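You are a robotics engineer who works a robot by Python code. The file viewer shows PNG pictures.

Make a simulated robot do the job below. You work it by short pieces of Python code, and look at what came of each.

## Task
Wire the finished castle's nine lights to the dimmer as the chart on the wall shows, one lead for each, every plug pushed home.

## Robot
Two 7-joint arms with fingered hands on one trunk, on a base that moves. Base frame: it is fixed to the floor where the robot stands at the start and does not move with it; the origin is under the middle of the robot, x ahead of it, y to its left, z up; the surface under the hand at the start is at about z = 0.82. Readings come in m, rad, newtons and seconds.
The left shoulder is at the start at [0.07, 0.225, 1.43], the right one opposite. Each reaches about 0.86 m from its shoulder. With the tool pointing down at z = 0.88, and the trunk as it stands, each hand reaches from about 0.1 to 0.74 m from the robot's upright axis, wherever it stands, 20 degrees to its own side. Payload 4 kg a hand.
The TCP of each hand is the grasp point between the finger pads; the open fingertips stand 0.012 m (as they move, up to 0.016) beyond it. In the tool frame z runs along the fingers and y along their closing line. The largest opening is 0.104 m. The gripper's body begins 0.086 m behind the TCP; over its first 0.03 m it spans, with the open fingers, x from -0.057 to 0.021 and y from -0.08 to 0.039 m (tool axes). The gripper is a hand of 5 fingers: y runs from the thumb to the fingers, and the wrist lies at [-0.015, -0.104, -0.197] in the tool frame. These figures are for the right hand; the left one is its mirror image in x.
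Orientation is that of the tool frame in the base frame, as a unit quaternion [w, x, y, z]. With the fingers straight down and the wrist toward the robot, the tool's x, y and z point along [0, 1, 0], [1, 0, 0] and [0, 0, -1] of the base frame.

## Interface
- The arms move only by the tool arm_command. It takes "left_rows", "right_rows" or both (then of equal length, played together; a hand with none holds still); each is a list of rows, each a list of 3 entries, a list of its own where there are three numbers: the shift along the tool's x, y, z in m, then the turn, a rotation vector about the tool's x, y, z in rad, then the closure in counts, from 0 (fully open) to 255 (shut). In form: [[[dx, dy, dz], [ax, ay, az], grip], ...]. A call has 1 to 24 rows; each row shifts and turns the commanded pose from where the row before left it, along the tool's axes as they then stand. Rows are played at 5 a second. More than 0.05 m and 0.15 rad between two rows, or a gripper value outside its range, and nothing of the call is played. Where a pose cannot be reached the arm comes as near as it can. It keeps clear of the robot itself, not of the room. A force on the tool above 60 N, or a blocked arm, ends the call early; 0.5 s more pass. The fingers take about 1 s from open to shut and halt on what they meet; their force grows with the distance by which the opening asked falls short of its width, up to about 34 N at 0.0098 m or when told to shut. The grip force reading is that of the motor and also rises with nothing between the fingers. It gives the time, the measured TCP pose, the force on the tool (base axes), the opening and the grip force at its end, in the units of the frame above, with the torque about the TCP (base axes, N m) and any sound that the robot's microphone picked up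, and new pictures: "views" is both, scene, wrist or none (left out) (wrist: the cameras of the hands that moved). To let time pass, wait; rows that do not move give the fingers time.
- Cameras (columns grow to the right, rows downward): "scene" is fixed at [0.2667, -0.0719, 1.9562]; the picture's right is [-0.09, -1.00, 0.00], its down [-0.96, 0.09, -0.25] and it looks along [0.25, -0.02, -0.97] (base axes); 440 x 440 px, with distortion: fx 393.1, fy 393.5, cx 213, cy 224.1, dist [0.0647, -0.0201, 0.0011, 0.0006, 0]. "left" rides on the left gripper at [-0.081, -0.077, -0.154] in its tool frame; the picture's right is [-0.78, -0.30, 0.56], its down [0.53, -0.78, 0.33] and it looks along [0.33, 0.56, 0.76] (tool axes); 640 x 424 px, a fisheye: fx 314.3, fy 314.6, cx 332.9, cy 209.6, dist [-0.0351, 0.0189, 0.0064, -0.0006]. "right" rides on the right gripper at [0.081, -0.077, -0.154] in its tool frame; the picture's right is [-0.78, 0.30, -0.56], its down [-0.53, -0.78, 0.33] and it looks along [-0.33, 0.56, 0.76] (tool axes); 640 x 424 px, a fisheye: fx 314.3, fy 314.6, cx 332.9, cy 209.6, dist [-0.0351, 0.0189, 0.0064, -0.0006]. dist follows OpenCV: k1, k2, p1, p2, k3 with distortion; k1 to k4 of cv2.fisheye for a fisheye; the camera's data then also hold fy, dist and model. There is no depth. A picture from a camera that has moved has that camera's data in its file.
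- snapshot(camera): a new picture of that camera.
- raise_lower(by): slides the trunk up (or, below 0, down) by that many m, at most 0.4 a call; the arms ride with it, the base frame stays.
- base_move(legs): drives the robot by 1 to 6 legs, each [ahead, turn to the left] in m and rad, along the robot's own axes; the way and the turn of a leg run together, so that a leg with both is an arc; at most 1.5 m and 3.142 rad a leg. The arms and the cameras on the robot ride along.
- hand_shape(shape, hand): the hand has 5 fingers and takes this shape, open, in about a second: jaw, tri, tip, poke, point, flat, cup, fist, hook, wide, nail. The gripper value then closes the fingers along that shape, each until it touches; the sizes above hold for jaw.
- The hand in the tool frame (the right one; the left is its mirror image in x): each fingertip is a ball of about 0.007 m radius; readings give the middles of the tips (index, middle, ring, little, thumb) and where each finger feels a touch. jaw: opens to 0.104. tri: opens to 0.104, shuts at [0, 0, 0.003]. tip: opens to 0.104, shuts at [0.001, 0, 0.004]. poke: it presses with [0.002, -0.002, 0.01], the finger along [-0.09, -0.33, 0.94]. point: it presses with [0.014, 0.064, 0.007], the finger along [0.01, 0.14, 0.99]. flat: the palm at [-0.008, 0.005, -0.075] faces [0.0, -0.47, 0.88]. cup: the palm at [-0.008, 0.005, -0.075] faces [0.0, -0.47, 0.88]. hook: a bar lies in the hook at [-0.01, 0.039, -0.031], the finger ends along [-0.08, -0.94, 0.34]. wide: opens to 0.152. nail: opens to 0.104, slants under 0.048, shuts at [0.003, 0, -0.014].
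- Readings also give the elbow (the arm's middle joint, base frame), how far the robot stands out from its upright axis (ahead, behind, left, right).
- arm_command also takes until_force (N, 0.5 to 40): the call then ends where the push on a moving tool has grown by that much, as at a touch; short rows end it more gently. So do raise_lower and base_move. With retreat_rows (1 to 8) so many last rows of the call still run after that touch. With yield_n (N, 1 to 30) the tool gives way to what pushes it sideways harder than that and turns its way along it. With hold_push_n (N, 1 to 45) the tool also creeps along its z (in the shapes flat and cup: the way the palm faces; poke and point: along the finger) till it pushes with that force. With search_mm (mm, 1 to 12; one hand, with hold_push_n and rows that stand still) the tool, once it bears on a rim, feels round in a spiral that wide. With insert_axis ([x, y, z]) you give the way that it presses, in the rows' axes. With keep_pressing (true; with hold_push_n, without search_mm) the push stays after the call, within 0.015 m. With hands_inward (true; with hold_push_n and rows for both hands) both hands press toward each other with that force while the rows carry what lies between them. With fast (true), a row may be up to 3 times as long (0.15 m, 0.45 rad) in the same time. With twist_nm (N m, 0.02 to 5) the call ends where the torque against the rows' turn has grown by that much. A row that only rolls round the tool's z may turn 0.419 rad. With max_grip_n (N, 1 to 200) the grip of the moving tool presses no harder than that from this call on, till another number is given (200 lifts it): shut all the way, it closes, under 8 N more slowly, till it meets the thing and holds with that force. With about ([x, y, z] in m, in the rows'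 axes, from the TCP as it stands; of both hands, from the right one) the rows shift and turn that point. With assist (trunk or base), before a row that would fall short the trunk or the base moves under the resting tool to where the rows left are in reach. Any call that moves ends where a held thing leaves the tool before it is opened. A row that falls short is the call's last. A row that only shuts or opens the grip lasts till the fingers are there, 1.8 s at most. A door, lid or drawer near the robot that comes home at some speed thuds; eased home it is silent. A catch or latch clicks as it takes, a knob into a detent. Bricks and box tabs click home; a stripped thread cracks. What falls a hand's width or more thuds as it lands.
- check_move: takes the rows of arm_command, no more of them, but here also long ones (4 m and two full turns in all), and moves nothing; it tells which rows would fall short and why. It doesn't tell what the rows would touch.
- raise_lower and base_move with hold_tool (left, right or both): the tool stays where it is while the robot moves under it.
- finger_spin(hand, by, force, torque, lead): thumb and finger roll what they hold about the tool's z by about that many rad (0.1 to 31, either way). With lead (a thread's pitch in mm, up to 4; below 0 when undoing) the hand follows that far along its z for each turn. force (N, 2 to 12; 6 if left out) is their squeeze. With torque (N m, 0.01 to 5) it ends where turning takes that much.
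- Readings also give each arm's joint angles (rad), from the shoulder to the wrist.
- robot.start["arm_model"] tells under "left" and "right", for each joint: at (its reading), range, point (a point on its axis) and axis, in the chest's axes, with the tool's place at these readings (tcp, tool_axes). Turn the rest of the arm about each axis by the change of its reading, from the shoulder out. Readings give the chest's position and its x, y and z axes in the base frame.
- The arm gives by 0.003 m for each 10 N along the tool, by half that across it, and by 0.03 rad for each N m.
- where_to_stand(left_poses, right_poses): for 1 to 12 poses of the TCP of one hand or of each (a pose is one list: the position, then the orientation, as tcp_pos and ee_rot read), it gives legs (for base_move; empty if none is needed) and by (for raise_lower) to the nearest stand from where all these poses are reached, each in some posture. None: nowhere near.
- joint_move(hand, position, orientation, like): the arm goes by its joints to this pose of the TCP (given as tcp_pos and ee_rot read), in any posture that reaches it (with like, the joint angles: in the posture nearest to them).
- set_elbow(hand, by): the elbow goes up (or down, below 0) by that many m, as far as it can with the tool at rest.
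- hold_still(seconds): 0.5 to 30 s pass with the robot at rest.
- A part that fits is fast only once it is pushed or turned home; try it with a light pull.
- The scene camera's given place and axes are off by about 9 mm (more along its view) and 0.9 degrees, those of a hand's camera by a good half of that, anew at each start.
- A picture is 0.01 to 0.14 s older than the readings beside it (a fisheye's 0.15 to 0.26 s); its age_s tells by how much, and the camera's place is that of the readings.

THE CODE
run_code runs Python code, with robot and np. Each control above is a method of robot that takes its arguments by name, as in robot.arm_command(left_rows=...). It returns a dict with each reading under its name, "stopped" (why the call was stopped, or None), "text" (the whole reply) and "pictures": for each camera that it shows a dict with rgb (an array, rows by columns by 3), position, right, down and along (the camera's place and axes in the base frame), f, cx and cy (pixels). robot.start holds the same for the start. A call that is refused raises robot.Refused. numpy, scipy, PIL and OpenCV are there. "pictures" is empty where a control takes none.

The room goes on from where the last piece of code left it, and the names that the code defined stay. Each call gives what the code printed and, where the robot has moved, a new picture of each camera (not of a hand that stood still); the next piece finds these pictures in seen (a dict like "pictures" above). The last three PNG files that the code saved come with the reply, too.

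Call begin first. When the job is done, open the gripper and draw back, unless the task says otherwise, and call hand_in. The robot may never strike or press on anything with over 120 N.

Request:
begin()

```text
The code runs in /workdir/runs/start0.
clock: 0.0
left_tcp_pos: [0.5617, 0.1424, 1.0991]
left_ee_rot: [0.001, 0.707, 0.707, 0.0]
left_wrist_force: [0.0, 0.3, -0.2]
left_torque: [-0.02, 0.01, 0.0]
left_grip_width: 0.1035
left_grasp_force: 0.1
left_shape: jaw
left_fingertips: [[-0.0058, 0.0579, 0.003], [0.0113, 0.0589, 0.0038], [0.0286, 0.0601, -0.0002], [0.0428, 0.0564, -0.0193], [-0.0006, -0.0584, 0.0021]]
left_joint angles: [0.473, 0.309, -0.503, 1.857, 0.182, -1.553, 0.553]
left_elbow: [0.2295, 0.3159, 1.1524]
right_tcp_pos: [0.4547, -0.3407, 1.1751]
right_ee_rot: [0.0, 0.707, 0.707, 0.0]
right_wrist_force: [-0.6, 0.7, 0.1]
right_torque: [0.0, 0.0, -0.02]
right_grip_width: 0.1034
right_grasp_force: 0.0
right_shape: jaw
right_fingertips: [[0.0062, 0.0577, 0.003], [-0.0103, 0.0596, 0.0041], [-0.0282, 0.0587, 0.0003], [-0.0422, 0.0566, -0.0184], [-0.0001, -0.0591, 0.0021]]
right_joint angles: [0.126, 0.663, 0.168, 2.244, 0.661, -1.684, 0.286]
right_elbow: [0.1207, -0.43, 1.1788]
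trunk travel left (down, up): [-0.925, 0.015]
robot x, y, heading: [-0.0006, -0.0029, 0.003]
stands out: [0.638, 0.27, 0.387, 0.507]
chest position: [0.0015, -0.001, 1.4304]
chest axes: [[1.0, 0.0, -0.0002], [0.0, 1.0, 0.0001], [0.0002, -0.0001, 1.0]]
at 0 s; pictures: scene, right, left
```

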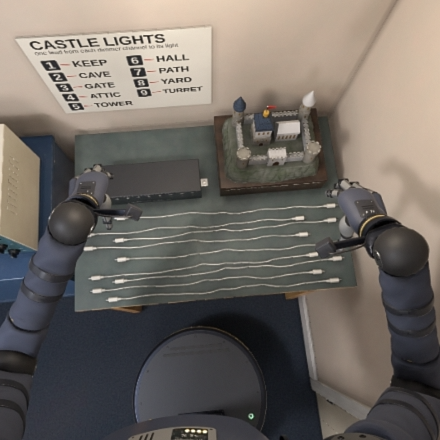

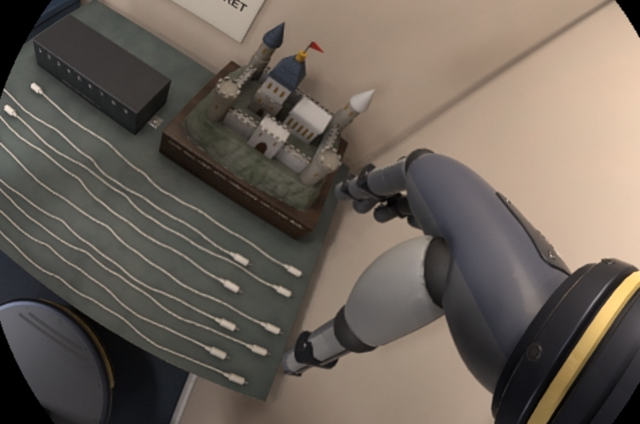

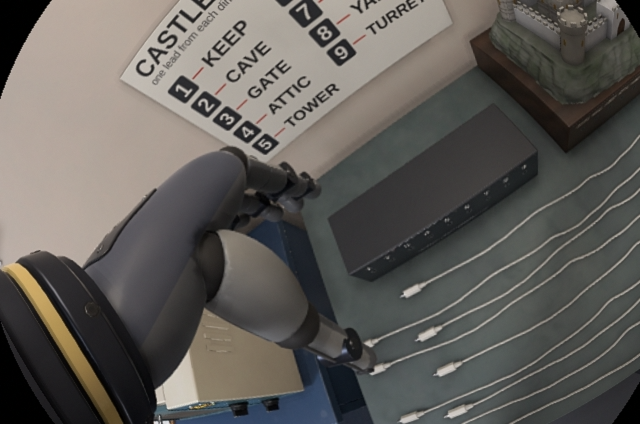

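```python
import numpy as np, cv2, os
from PIL import Image
print(robot.start.keys())
for k,v in robot.start['pictures'].items():
    print(k, {a:(b if a!='rgb' else b.shape) for a,b in v.items()})
print(robot.start['arm_model'])
P=robot.start['pictures']
def save(img,name,scale=1,box=None):
    if box is not None:
        img=img[box[1]:box[3],box[0]:box[2]]
    if scale!=1:
        img=cv2.resize(img,None,fx=scale,fy=scale,interpolation=cv2.INTER_CUBIC)
    Image.fromarray(np.ascontiguousarray(img)).save(name)
save(P['scene']['rgb'],'s.png',4,(60,80,380,320))
save(P['right']['rgb'],'r.png',3,(0,0,400,424))
save(P['left']['rgb'],'l.png',3,(280,0,640,424))
print([m for m in dir(robot) if not m.startswith('_')])
```

```text
dict_keys(['stopped', 'text', 'clock', 'left_tcp_pos', 'left_ee_rot', 'left_wrist_force', 'left_torque', 'left_grip_width', 'left_grasp_force', 'left_shape', 'left_fingertips', 'left_joint angles', 'left_elbow', 'right_tcp_pos', 'right_ee_rot', 'right_wrist_force', 'right_torque', 'right_grip_width', 'right_grasp_force', 'right_shape', 'right_fingertips', 'right_joint angles', 'right_elbow', 'trunk travel left (down, up)', 'robot x, y, heading', 'stands out', 'chest position', 'chest axes', 'pictures', 'arm_model'])
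scene {'position': array([ 0.2667, -0.0719,  1.9562]), 'right': array([-0.0904, -0.9959,  0.    ]), 'down': array([-0.9644,  0.0876, -0.2496]), 'along': array([ 0.2486, -0.0226, -0.9683]), 'f': 393.1, 'cx': 213.0, 'cy': 224.1, 'fy': 393.5, 'dist': array([ 0.0647, -0.0201,  0.0011,  0.0006,  0.    ]), 'model': 'radial', 'age_s': 0.068, 'rgb': (440, 440, 3)}
right {'position': array([ 0.3772, -0.2579,  1.3315]), 'right': array([ 0.2944, -0.7766,  0.557 ]), 'down': array([-0.7771, -0.5337, -0.3335]), 'along': array([ 0.5562, -0.3347, -0.7607]), 'f': 314.3, 'cx': 332.9, 'cy': 209.6, 'fy': 314.6, 'dist': array([-0.0351,  0.0189,  0.0064, -0.0006]), 'model': 'fisheye', 'age_s': 0.255, 'rgb': (424, 640, 3)}
left {'position': array([0.4858, 0.0589, 1.2525]), 'right': array([-0.2971, -0.7756, -0.5568]), 'down': array([-0.7772,  0.5352, -0.3308]), 'along': array([ 0.5547,  0.3345, -0.7619]), 'f': 314.3, 'cx': 332.9, 'cy': 209.6, 'fy': 314.6, 'dist': array([-0.0351,  0.0189,  0.0064, -0.0006]), 'model': 'fisheye', 'age_s': 0.196, 'rgb': (424, 640, 3)}
{'left': {'at': [0.47298, 0.30945, -0.50178, 1.85738, 0.18151, -1.55317, 0.55362], 'range': [[-1.15192, 2.96706], [-0.40143, 2.56563], [-2.56563, 2.56563], [0.03491, 2.51327], [-2.86234, 2.86234], [-2.00713, 2.00713], [-3.00197, 3.00197]], 'point': [[0.0698, 0.1551, 0.0001], [0.0698, 0.2251, 0.0001], [0.1127, 0.2553, -0.0839], [0.23, 0.3164, -0.2743], [0.3115, 0.2676, -0.2397], [0.457, 0.1568, -0.1348], [0.4901, 0.1568, -0.1787]], 'axis': [[0.0, -1.0, 0.0001], [0.8901, 0.0, 0.4558], [-0.4341, -0.3045, 0.8478], [-0.3065, -0.8351, -0.4569], [-0.6899, 0.5256, -0.4978], [-0.4198, -0.8507, -0.3163], [-0.6018, 0.0, 0.7986]], 'slides': [False, False, False, False, False, False, False], 'tcp': [0.5614, 0.1418, -0.332], 'tool_axes': [[-0.0001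, 1.0, -0.0001], [1.0, 0.0001, 0.0], [0.0, -0.0001, -1.0]]}, 'right': {'at': [0.12514, 0.66375, 0.16825, 2.24449, 0.66131, -1.68407, 0.28693], 'range': [[-1.15192, 2.96706], [-0.40143, 2.56563], [-2.56563, 2.56563], [0.03491, 2.51327], [-2.86234, 2.86234], [-2.00713, 2.00713], [-3.00197, 3.00197]], 'point': [[0.0698, -0.1549, 0.0001], [0.0698, -0.2249, 0.0001], [0.0795, -0.2859, -0.0773], [0.1216, -0.4308, -0.2533], [0.2039, -0.4142, -0.1968], [0.35, -0.3549, -0.0569], [0.3831, -0.3549, -0.1008]], 'axis': [[0.0, -1.0, 0.0001], [-0.9922, 0.0, -0.1249], [0.0984, -0.6161, -0.7815], [-0.242, -0.7765, 0.5817], [0.693, 0.2813, 0.6638], [0.2261, -0.9591, 0.1704], [0.6018, 0.0, -0.7986]], 'slides': [False, False, False, False, False, False, False], 'tcp': [0.4544, -0.3399, -0.2542], 'tool_axes': [[0.0, 1.0, 0.0], [1.0, 0.0, 0.0], [0.0, 0.0, -1.0]]}}
['Refused', 'start']
at 0 s; pictures: s.png, r.png, l.png
```

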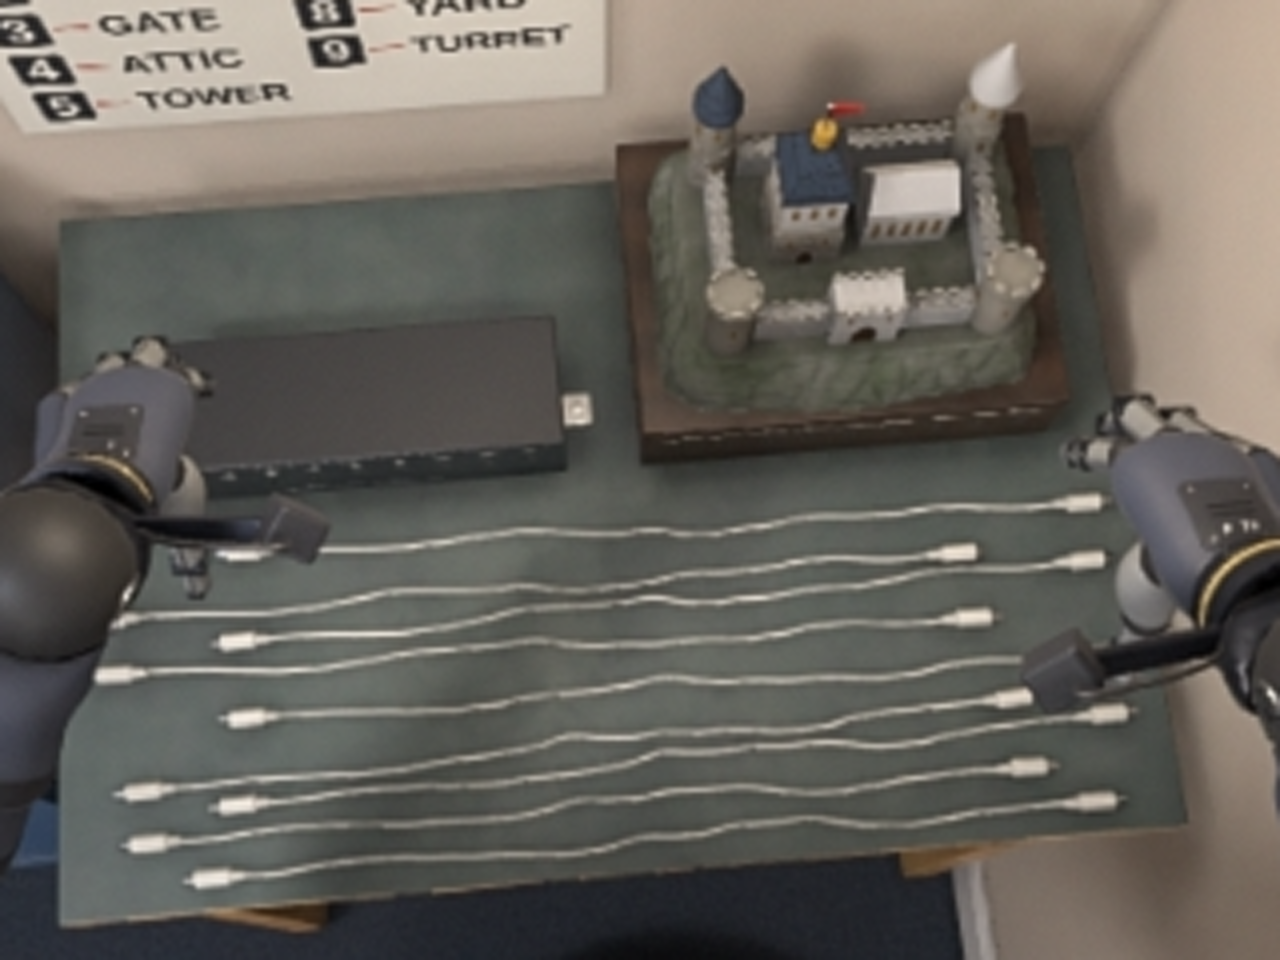

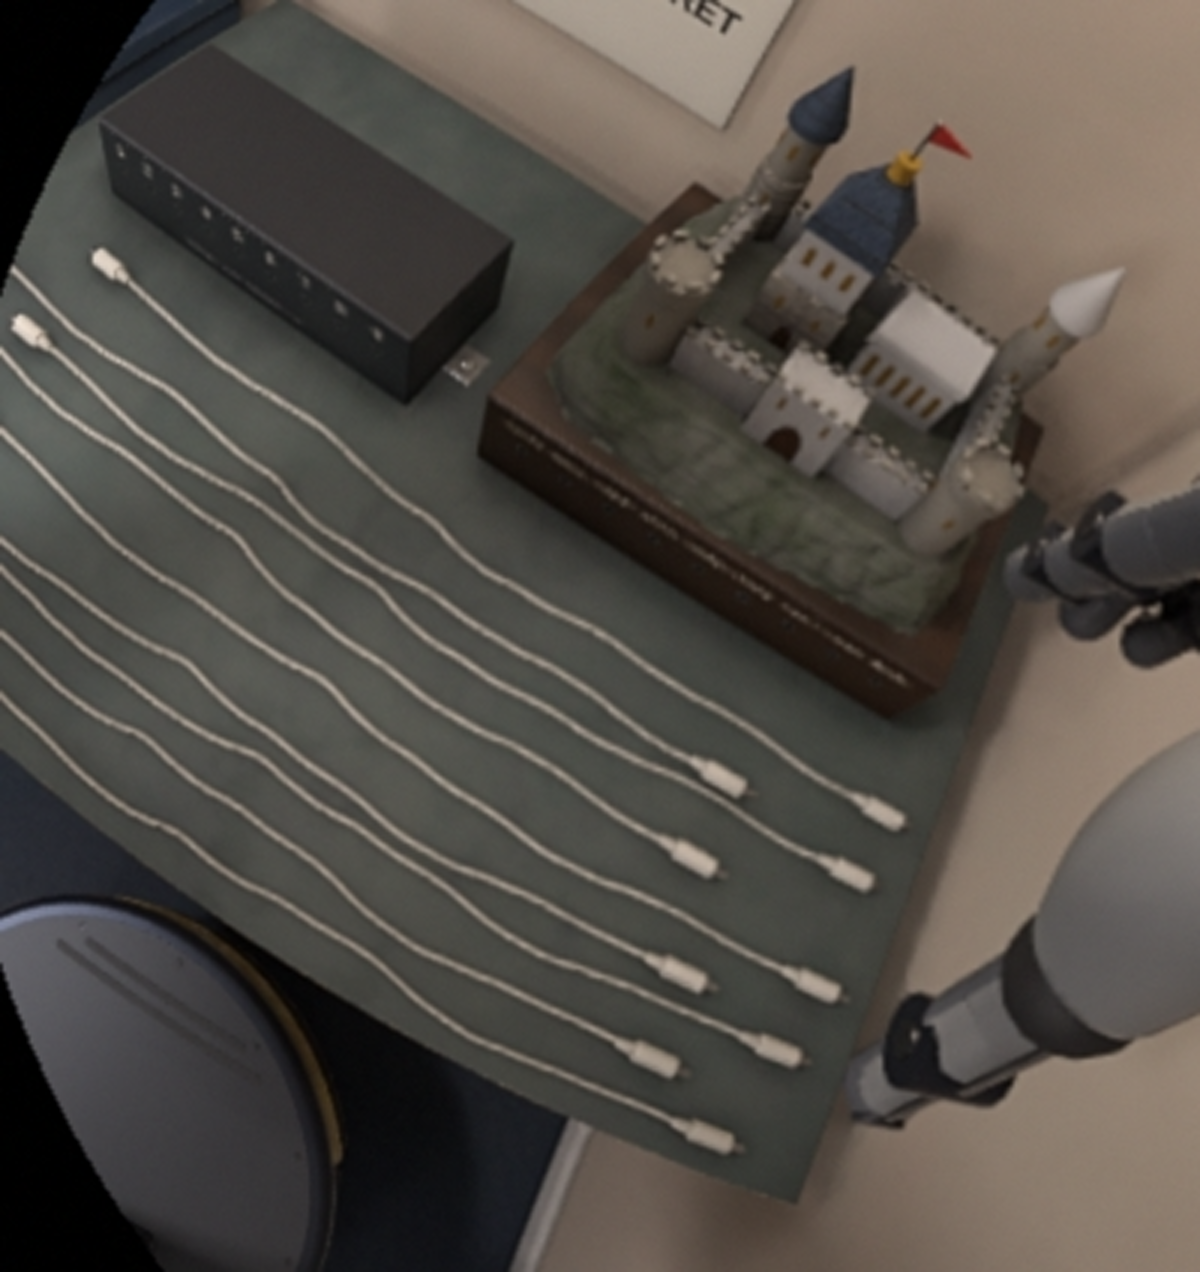

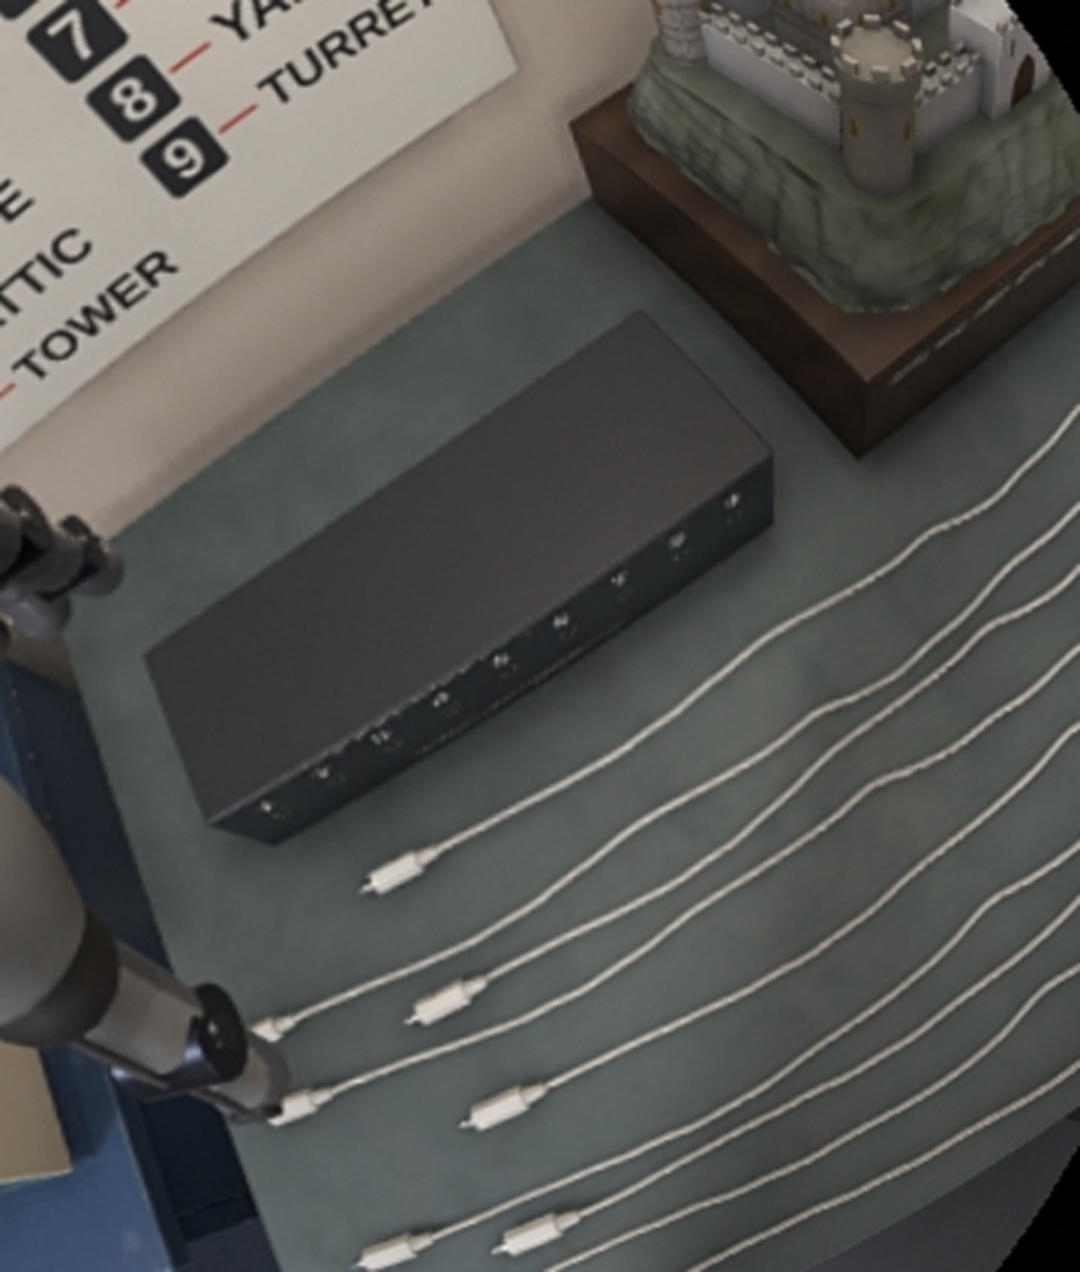

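```python
from scipy.spatial.transform import Rotation as Rot
np.set_printoptions(precision=4,suppress=True,linewidth=160)
def K_of(c): return np.array([[c['f'],0,c['cx']],[0,c['fy'],c['cy']],[0,0,1.]])
def Rc_of(c):
    R=np.array([c['right'],c['down'],c['along']],float).T
    u,s,vt=np.linalg.svd(R); return u@vt
def rays(c,px):
    px=np.array(px,float).reshape(-1,1,2)
    if c['model']=='fisheye':
        n=cv2.fisheye.undistortPoints(px,K_of(c),np.array(c['dist'],float))
    else:
        n=cv2.undistortPoints(px,K_of(c),np.array(c['dist'],float))
    n=n.reshape(-1,2)
    d=np.c_[n,np.ones(len(n))]@Rc_of(c).T
    return d/np.linalg.norm(d,axis=1)[:,None]
def onz(c,px,z):
    d=rays(c,px); p=np.array(c['position'])
    t=(z-p[2])/d[:,2]
    return p+d*t[:,None]
def onplane(c,px,p0,n):
    d=rays(c,px); p=np.array(c['position'])
    t=((np.array(p0)-p)@n)/(d@n)
    return p+d*t[:,None]
def proj(c,X):
    X=np.array(X,float).reshape(-1,3)
    Y=(X-np.array(c['position']))@Rc_of(c)
    if c['model']=='fisheye':
        r=np.hypot(Y[:,0],Y[:,1]); th=np.arctan2(r,Y[:,2]); k=c['dist']
        td=th*(1+k[0]*th**2+k[1]*th**4+k[2]*th**6+k[3]*th**8)
        s=td/np.maximum(r,1e-12)
        return np.c_[c['f']*Y[:,0]*s+c['cx'],c['fy']*Y[:,1]*s+c['cy']]
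    p,_=cv2.projectPoints(Y,np.zeros(3),np.zeros(3),K_of(c),np.array(c['dist'],float))
    return p.reshape(-1,2)
def tri(obs):
    A=np.zeros((3,3));b=np.zeros(3)
    for c,px in obs:
        d=rays(c,px)[0];M=np.eye(3)-np.outer(d,d);A+=M;b+=M@np.array(c['position'])
    X=np.linalg.solve(A,b)
    return X,[np.round(proj(c,X)[0]-np.array(px),1) for c,px in obs]
def ortho(c,z,xr,yr,res=0.001):
    # top view: picture up = +x, right = -y
    xs=np.arange(xr[1],xr[0],-res);ys=np.arange(yr[1],yr[0],-res)
    X,Y=np.meshgrid(xs,ys,indexing='ij')
    p=proj(c,np.c_[X.ravel(),Y.ravel(),np.full(X.size,z)]).astype(np.float32)
    return cv2.remap(c['rgb'],p[:,0].reshape(X.shape),p[:,1].reshape(X.shape),cv2.INTER_CUBIC)
def grid_ortho(img,xr,yr,res,step=0.05):
    img=img.copy()
    for x in np.arange(np.ceil(xr[0]/step)*step,xr[1],step):
        r=int(round((xr[1]-x)/res)); cv2.line(img,(0,r),(12,r),(255,255,0),1); cv2.putText(img,'%.2f'%x,(14,r+4),0,0.4,(255,255,0),1)
        for y in np.arange(np.ceil(yr[0]/step)*step,yr[1],step):
            cc=int(round((yr[1]-y)/res)); cv2.circle(img,(cc,r),1,(255,0,0),-1)
    for y in np.arange(np.ceil(yr[0]/step)*step,yr[1],step):
        cc=int(round((yr[1]-y)/res)); cv2.line(img,(cc,0),(cc,12),(255,255,0),1); cv2.putText(img,'%.2f'%y,(cc-14,24),0,0.4,(255,255,0),1)
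    return img
xr=(0.25,0.95);yr=(-0.55,0.4)
for k in ['scene','left','right']:
    save(grid_ortho(ortho(P[k],0.82,xr,yr,0.0008),xr,yr,0.0008),k+'_o.png')
S,L,Rr=P['scene'],P['left'],P['right']
print(tri([(S,(60+565/4,80+470/4)),(L,(280+773/3,523/3)),(Rr,(406/3,402/3))]))
print(tri([(S,(60+562/4,80+440/4)),(L,(280+773/3,452/3)),(Rr,(410/3,342/3))]))
print(tri([(S,(60+642/4,80+462/4)),(L,(280+860/3,457/3)),(Rr,(478/3,455/3))]))
print(tri([(S,(60+640/4,80+432/4)),(L,(280+865/3,378/3)),(Rr,(487/3,400/3))]))
```

```text
(array([ 0.6425, -0.0684,  0.8232]), [array([-0.6,  0.4]), array([1.1, 1.4]), array([ 1.8, -1.1])])
(array([ 0.6427, -0.0687,  0.888 ]), [array([-0.5,  0.7]), array([1.4, 2.6]), array([ 2.8, -2.2])])
(array([ 0.6432, -0.1278,  0.822 ]), [array([-0.4,  0.6]), array([0.8, 1.8]), array([ 2.1, -1.6])])
(array([ 0.6441, -0.1266,  0.8859]), [array([0.1, 0.7]), array([1.4, 4. ]), array([ 3.1, -3.3])])
at 0 s; pictures: scene_o.png, left_o.png, right_o.png
```

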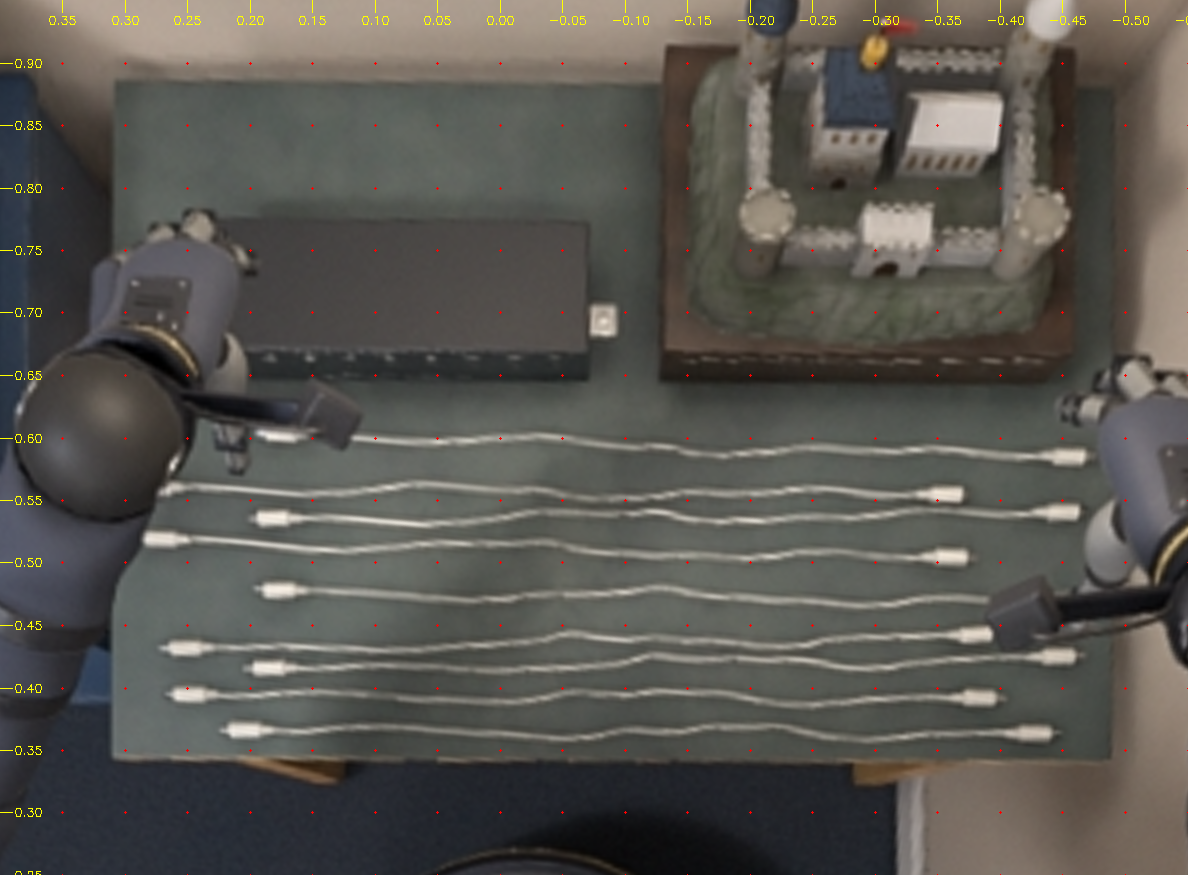

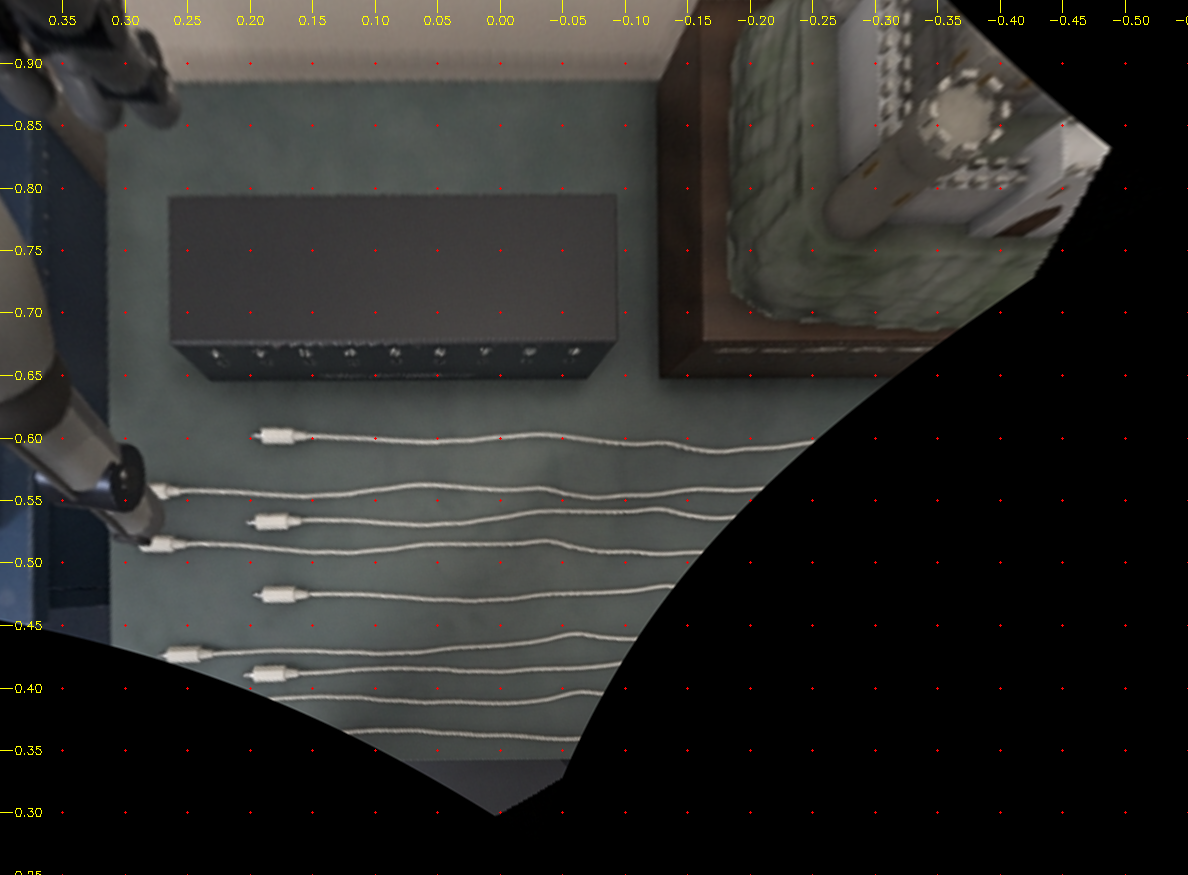

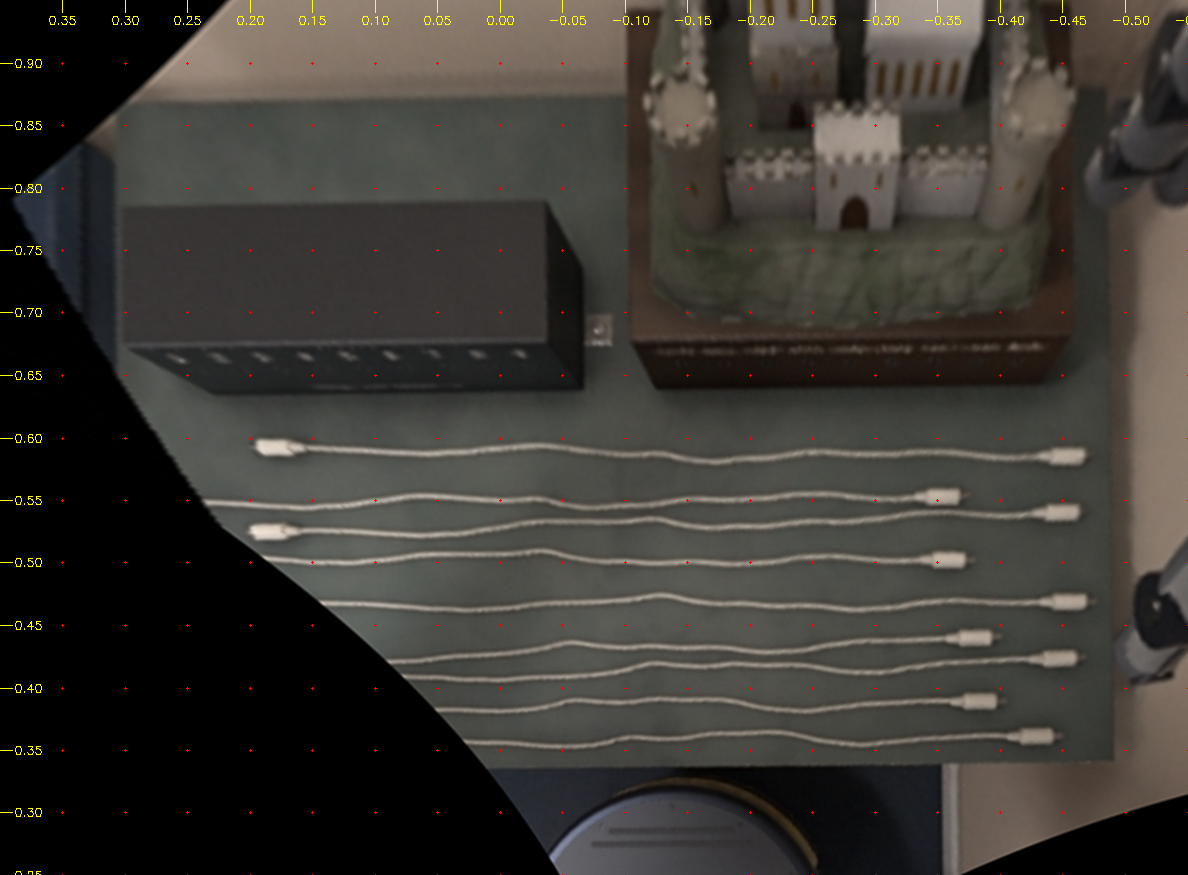

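```python
save(S['rgb'],'s.png',3)
save(Rr['rgb'],'r.png',2)
save(L['rgb'],'l.png',2)
print(onz(S,[(299,300),(309,375)],0.0), onz(S,[(306,300),(317,375)],0.08))
# corner line
def plane_of(c,a,b):
    d=rays(c,[a,b]); n=np.cross(d[0],d[1]); return n/np.linalg.norm(n), np.array(c['position'])
for z in (0.9,1.1,1.3):
    A=[];b=[]
    for c,a,bb in [(S,(340,110),(420,5)),(Rr,(365,160),(605,5))]:
        n,p=plane_of(c,a,bb);A.append(n[:2]);b.append(n@p-n[2]*z)
    print(z,np.linalg.solve(A,b))
```

```text
[[ 0.3516 -0.4999  0.    ]
 [ 0.0128 -0.4941  0.    ]] [[ 0.3454 -0.5148  0.08  ]
 [ 0.0204 -0.5119  0.08  ]]
0.9 [ 0.7941 -0.4507]
1.1 [ 0.7561 -0.4351]
1.3 [ 0.718  -0.4196]
at 0 s; pictures: s.png, r.png, l.png
```

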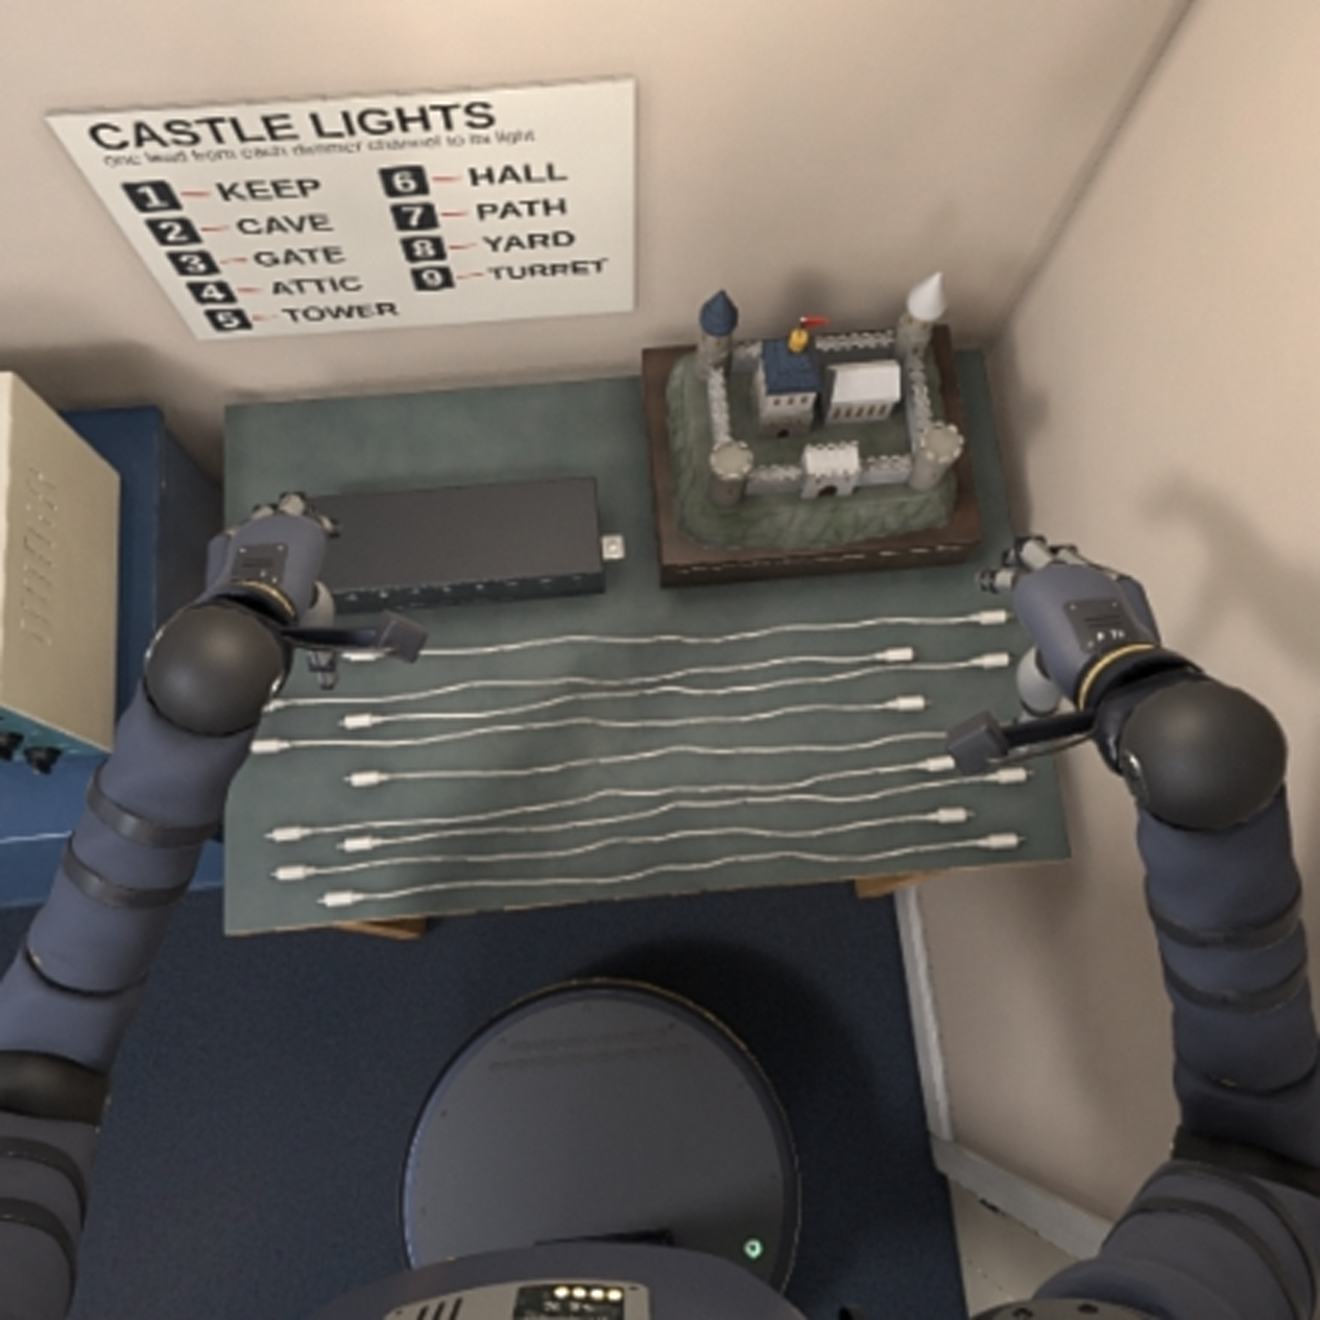

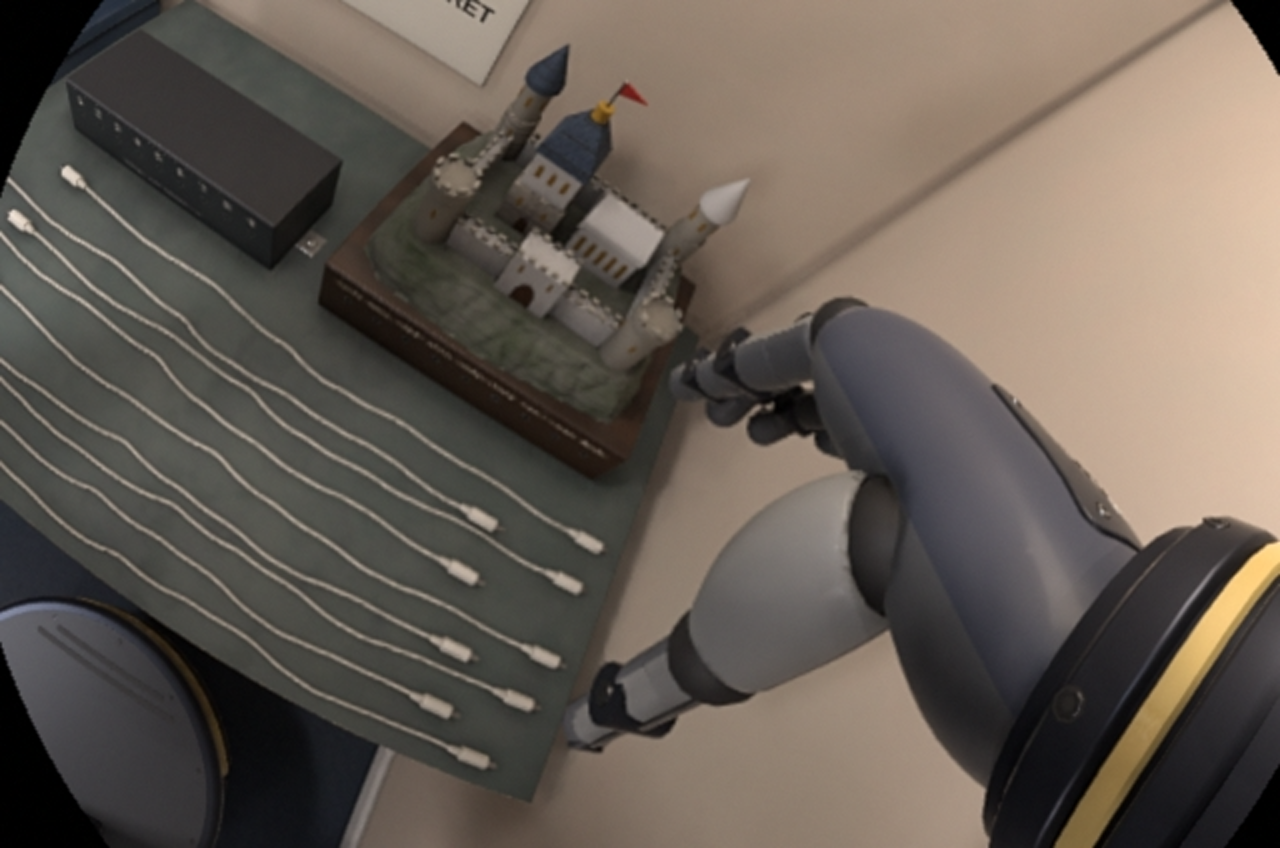

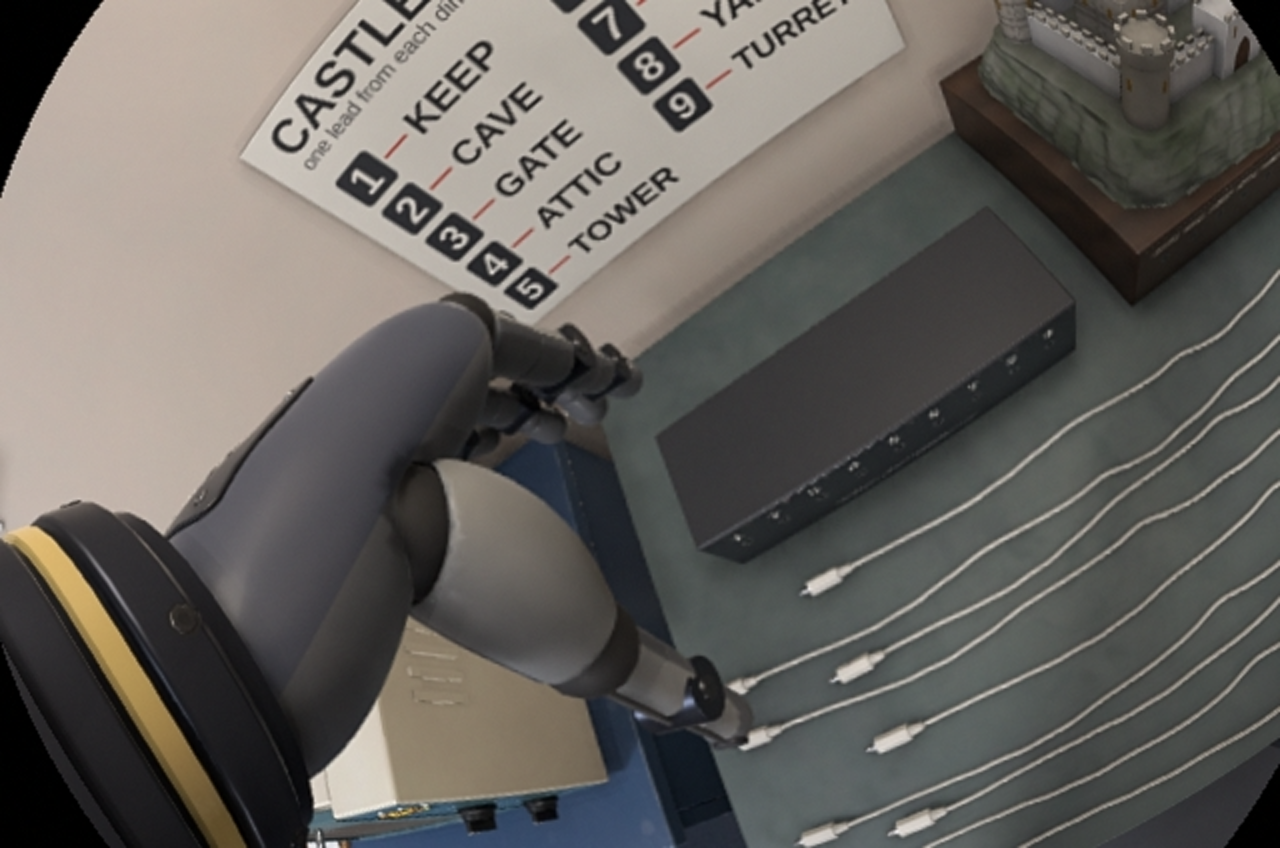

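```python
import time
ST=dict(robot.start)
def upd(r):
    for k,v in r.items():
        if k not in('pictures',): ST[k]=v
    return r
def q2R(q): return Rot.from_quat([q[1],q[2],q[3],q[0]]).as_matrix()
def R2q(R):
    q=Rot.from_matrix(R).as_quat(); return [q[3],q[0],q[1],q[2]]
def pose(h): return np.array(ST[h+'_tcp_pos'],float), q2R(ST[h+'_ee_rot'])
GR={'left':0,'right':0}
def mkrows(p0,R0,p1,R1,g,step=0.03,astep=0.1,n=None):
    rv=Rot.from_matrix(R0.T@R1).as_rotvec()
    if n is None: n=max(1,int(np.ceil(max(np.linalg.norm(p1-p0)/step,np.linalg.norm(rv)/astep))))
    rows=[];R=R0.copy();d=(p1-p0)/n
    for i in range(n):
        rows.append([list(map(float,R.T@d)),list(map(float,rv/n)),int(g)])
        R=R@Rot.from_rotvec(rv/n).as_matrix()
    return rows
def show(h):
    print(h,'t=%.1f'%ST['clock'],'p',np.array(ST[h+'_tcp_pos']),'F',np.array(ST[h+'_wrist_force']),'w',ST[h+'_grip_width'],'gf',ST[h+'_grasp_force'],'elb',np.array(ST[h+'_elbow']),'out',ST.get('stands out'),'stop',ST['stopped'])
r=upd(robot.set_elbow(hand='right',by=-0.04))
print(r['text'])
```

```text
clock: 0.9
left_tcp_pos: [0.5621, 0.1428, 1.0988]
left_ee_rot: [0.001, 0.707, 0.707, 0.0]
left_wrist_force: [0.6, 0.2, -0.5]
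left_torque: [0.04, -0.01, 0.01]
left_grip_width: 0.1035
left_grasp_force: 0.1
left_shape: jaw
left_fingertips: [[-0.0058, 0.0579, 0.003], [0.0113, 0.0589, 0.0038], [0.0286, 0.0601, -0.0002], [0.0428, 0.0564, -0.0193], [-0.0006, -0.0584, 0.0021]]
left_joint angles: [0.473, 0.309, -0.503, 1.857, 0.182, -1.553, 0.553]
left_elbow: [0.2295, 0.3159, 1.1524]
right_tcp_pos: [0.4552, -0.3403, 1.1752]
right_ee_rot: [0.0, 0.707, 0.707, 0.002]
right_wrist_force: [-0.7, 0.1, 0.3]
right_torque: [-0.03, 0.0, 0.0]
right_grip_width: 0.1034
right_grasp_force: 0.1
right_shape: jaw
right_fingertips: [[0.0062, 0.0577, 0.003], [-0.0103, 0.0596, 0.0041], [-0.0282, 0.0587, 0.0003], [-0.0422, 0.0566, -0.0184], [-0.0001, -0.0591, 0.0021]]
right_joint angles: [0.194, 0.401, 0.284, 2.243, 0.501, -1.838, 0.045]
right_elbow: [0.1488, -0.3604, 1.1365]
trunk travel left (down, up): [-0.925, 0.015]
robot x, y, heading: [-0.0006, -0.0029, 0.003]
stands out: [0.638, 0.27, 0.388, 0.427]
chest position: [0.0002, 0.0005, 1.4304]
chest axes: [[1.0, 0.0, -0.0004], [0.0, 1.0, -0.0004], [0.0004, 0.0004, 1.0]]
at 1 s; pictures: scene
```

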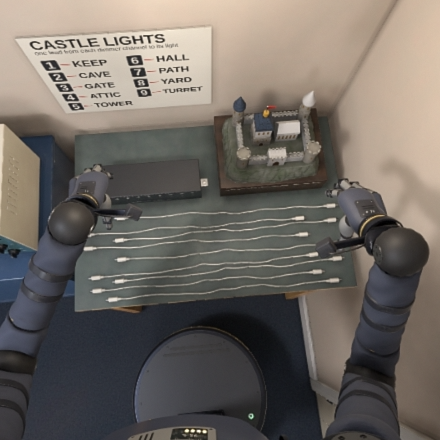

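```python
def grip(h,g,n=1,**kw):
    GR[h]=g
    return upd(robot.arm_command(**{h+'_rows':[[[0,0,0],[0,0,0],int(g)]]*n},**kw))
ims=[]
for sh in ['tri','tip','nail']:
    upd(robot.hand_shape(shape=sh,hand='left'))
    for g in (180,225,255):
        r=grip('left',g,2,views='wrist')
        print(sh,g,r['left_grip_width'],r['left_grasp_force'],r['left_fingertips'])
        if g==225: ims.append(r['pictures']['left']['rgb'])
    grip('left',0,1)
for i,im in enumerate(ims): save(im,'h%d.png'%i,2)
```

```text
tri 180 0.0302 0.0 [[-0.009, 0.022, 0.0048], [0.0091, 0.0216, 0.0039], [0.0246, -0.007, -0.055], [0.0361, -0.0083, -0.0619], [0.0009, -0.0219, 0.0029]]
tri 225 0.012 0.1 [[-0.0089, 0.0131, 0.004], [0.0094, 0.0126, 0.0038], [0.0251, -0.0074, -0.0565], [0.0364, -0.0076, -0.0619], [-0.0008, -0.0135, 0.0036]]
tri 255 0.0002 33.7 [[-0.0094, 0.0021, 0.003], [0.0102, -0.0008, 0.001], [0.0255, -0.0076, -0.0588], [0.0361, -0.0072, -0.065], [-0.0002, 0.0002, -0.0003]]
tip 180 0.0267 0.1 [[0.0004, 0.0223, 0.004], [0.0087, -0.0042, -0.0469], [0.0256, -0.0069, -0.0552], [0.0351, -0.0082, -0.0623], [-0.0003, -0.022, 0.0026]]
tip 225 0.009 0.0 [[-0.0009, 0.0119, 0.0033], [0.0085, -0.0034, -0.0482], [0.0258, -0.0078, -0.0563], [0.0351, -0.0082, -0.0623], [0.0002, -0.013, 0.0028]]
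tip 255 0.0 34.1 [[-0.0045, -0.0139, -0.0051], [0.0086, -0.0018, -0.0508], [0.0246, -0.0077, -0.0589], [0.0355, -0.0082, -0.0658], [0.0054, 0.0094, -0.0051]]
nail 180 0.0303 0.0 [[-0.0015, 0.0215, -0.0143], [0.0089, -0.0036, -0.0469], [0.0251, -0.0073, -0.0555], [0.0353, -0.0093, -0.062], [-0.0002, -0.0245, -0.0151]]
nail 225 0.0123 0.0 [[-0.003, 0.0116, -0.0137], [0.0085, -0.0044, -0.0465], [0.0251, -0.0069, -0.0566], [0.0353, -0.0093, -0.062], [-0.0028, -0.0139, -0.0163]]
nail 255 0.0001 33.9 [[-0.0042, 0.0037, -0.0124], [0.0093, -0.0046, -0.0481], [0.0251, -0.0069, -0.0566], [0.0363, -0.0097, -0.0629], [-0.0028, -0.0056, -0.0148]]
at 30 s; pictures: scene, left, h0.png, h1.png, h2.png
```

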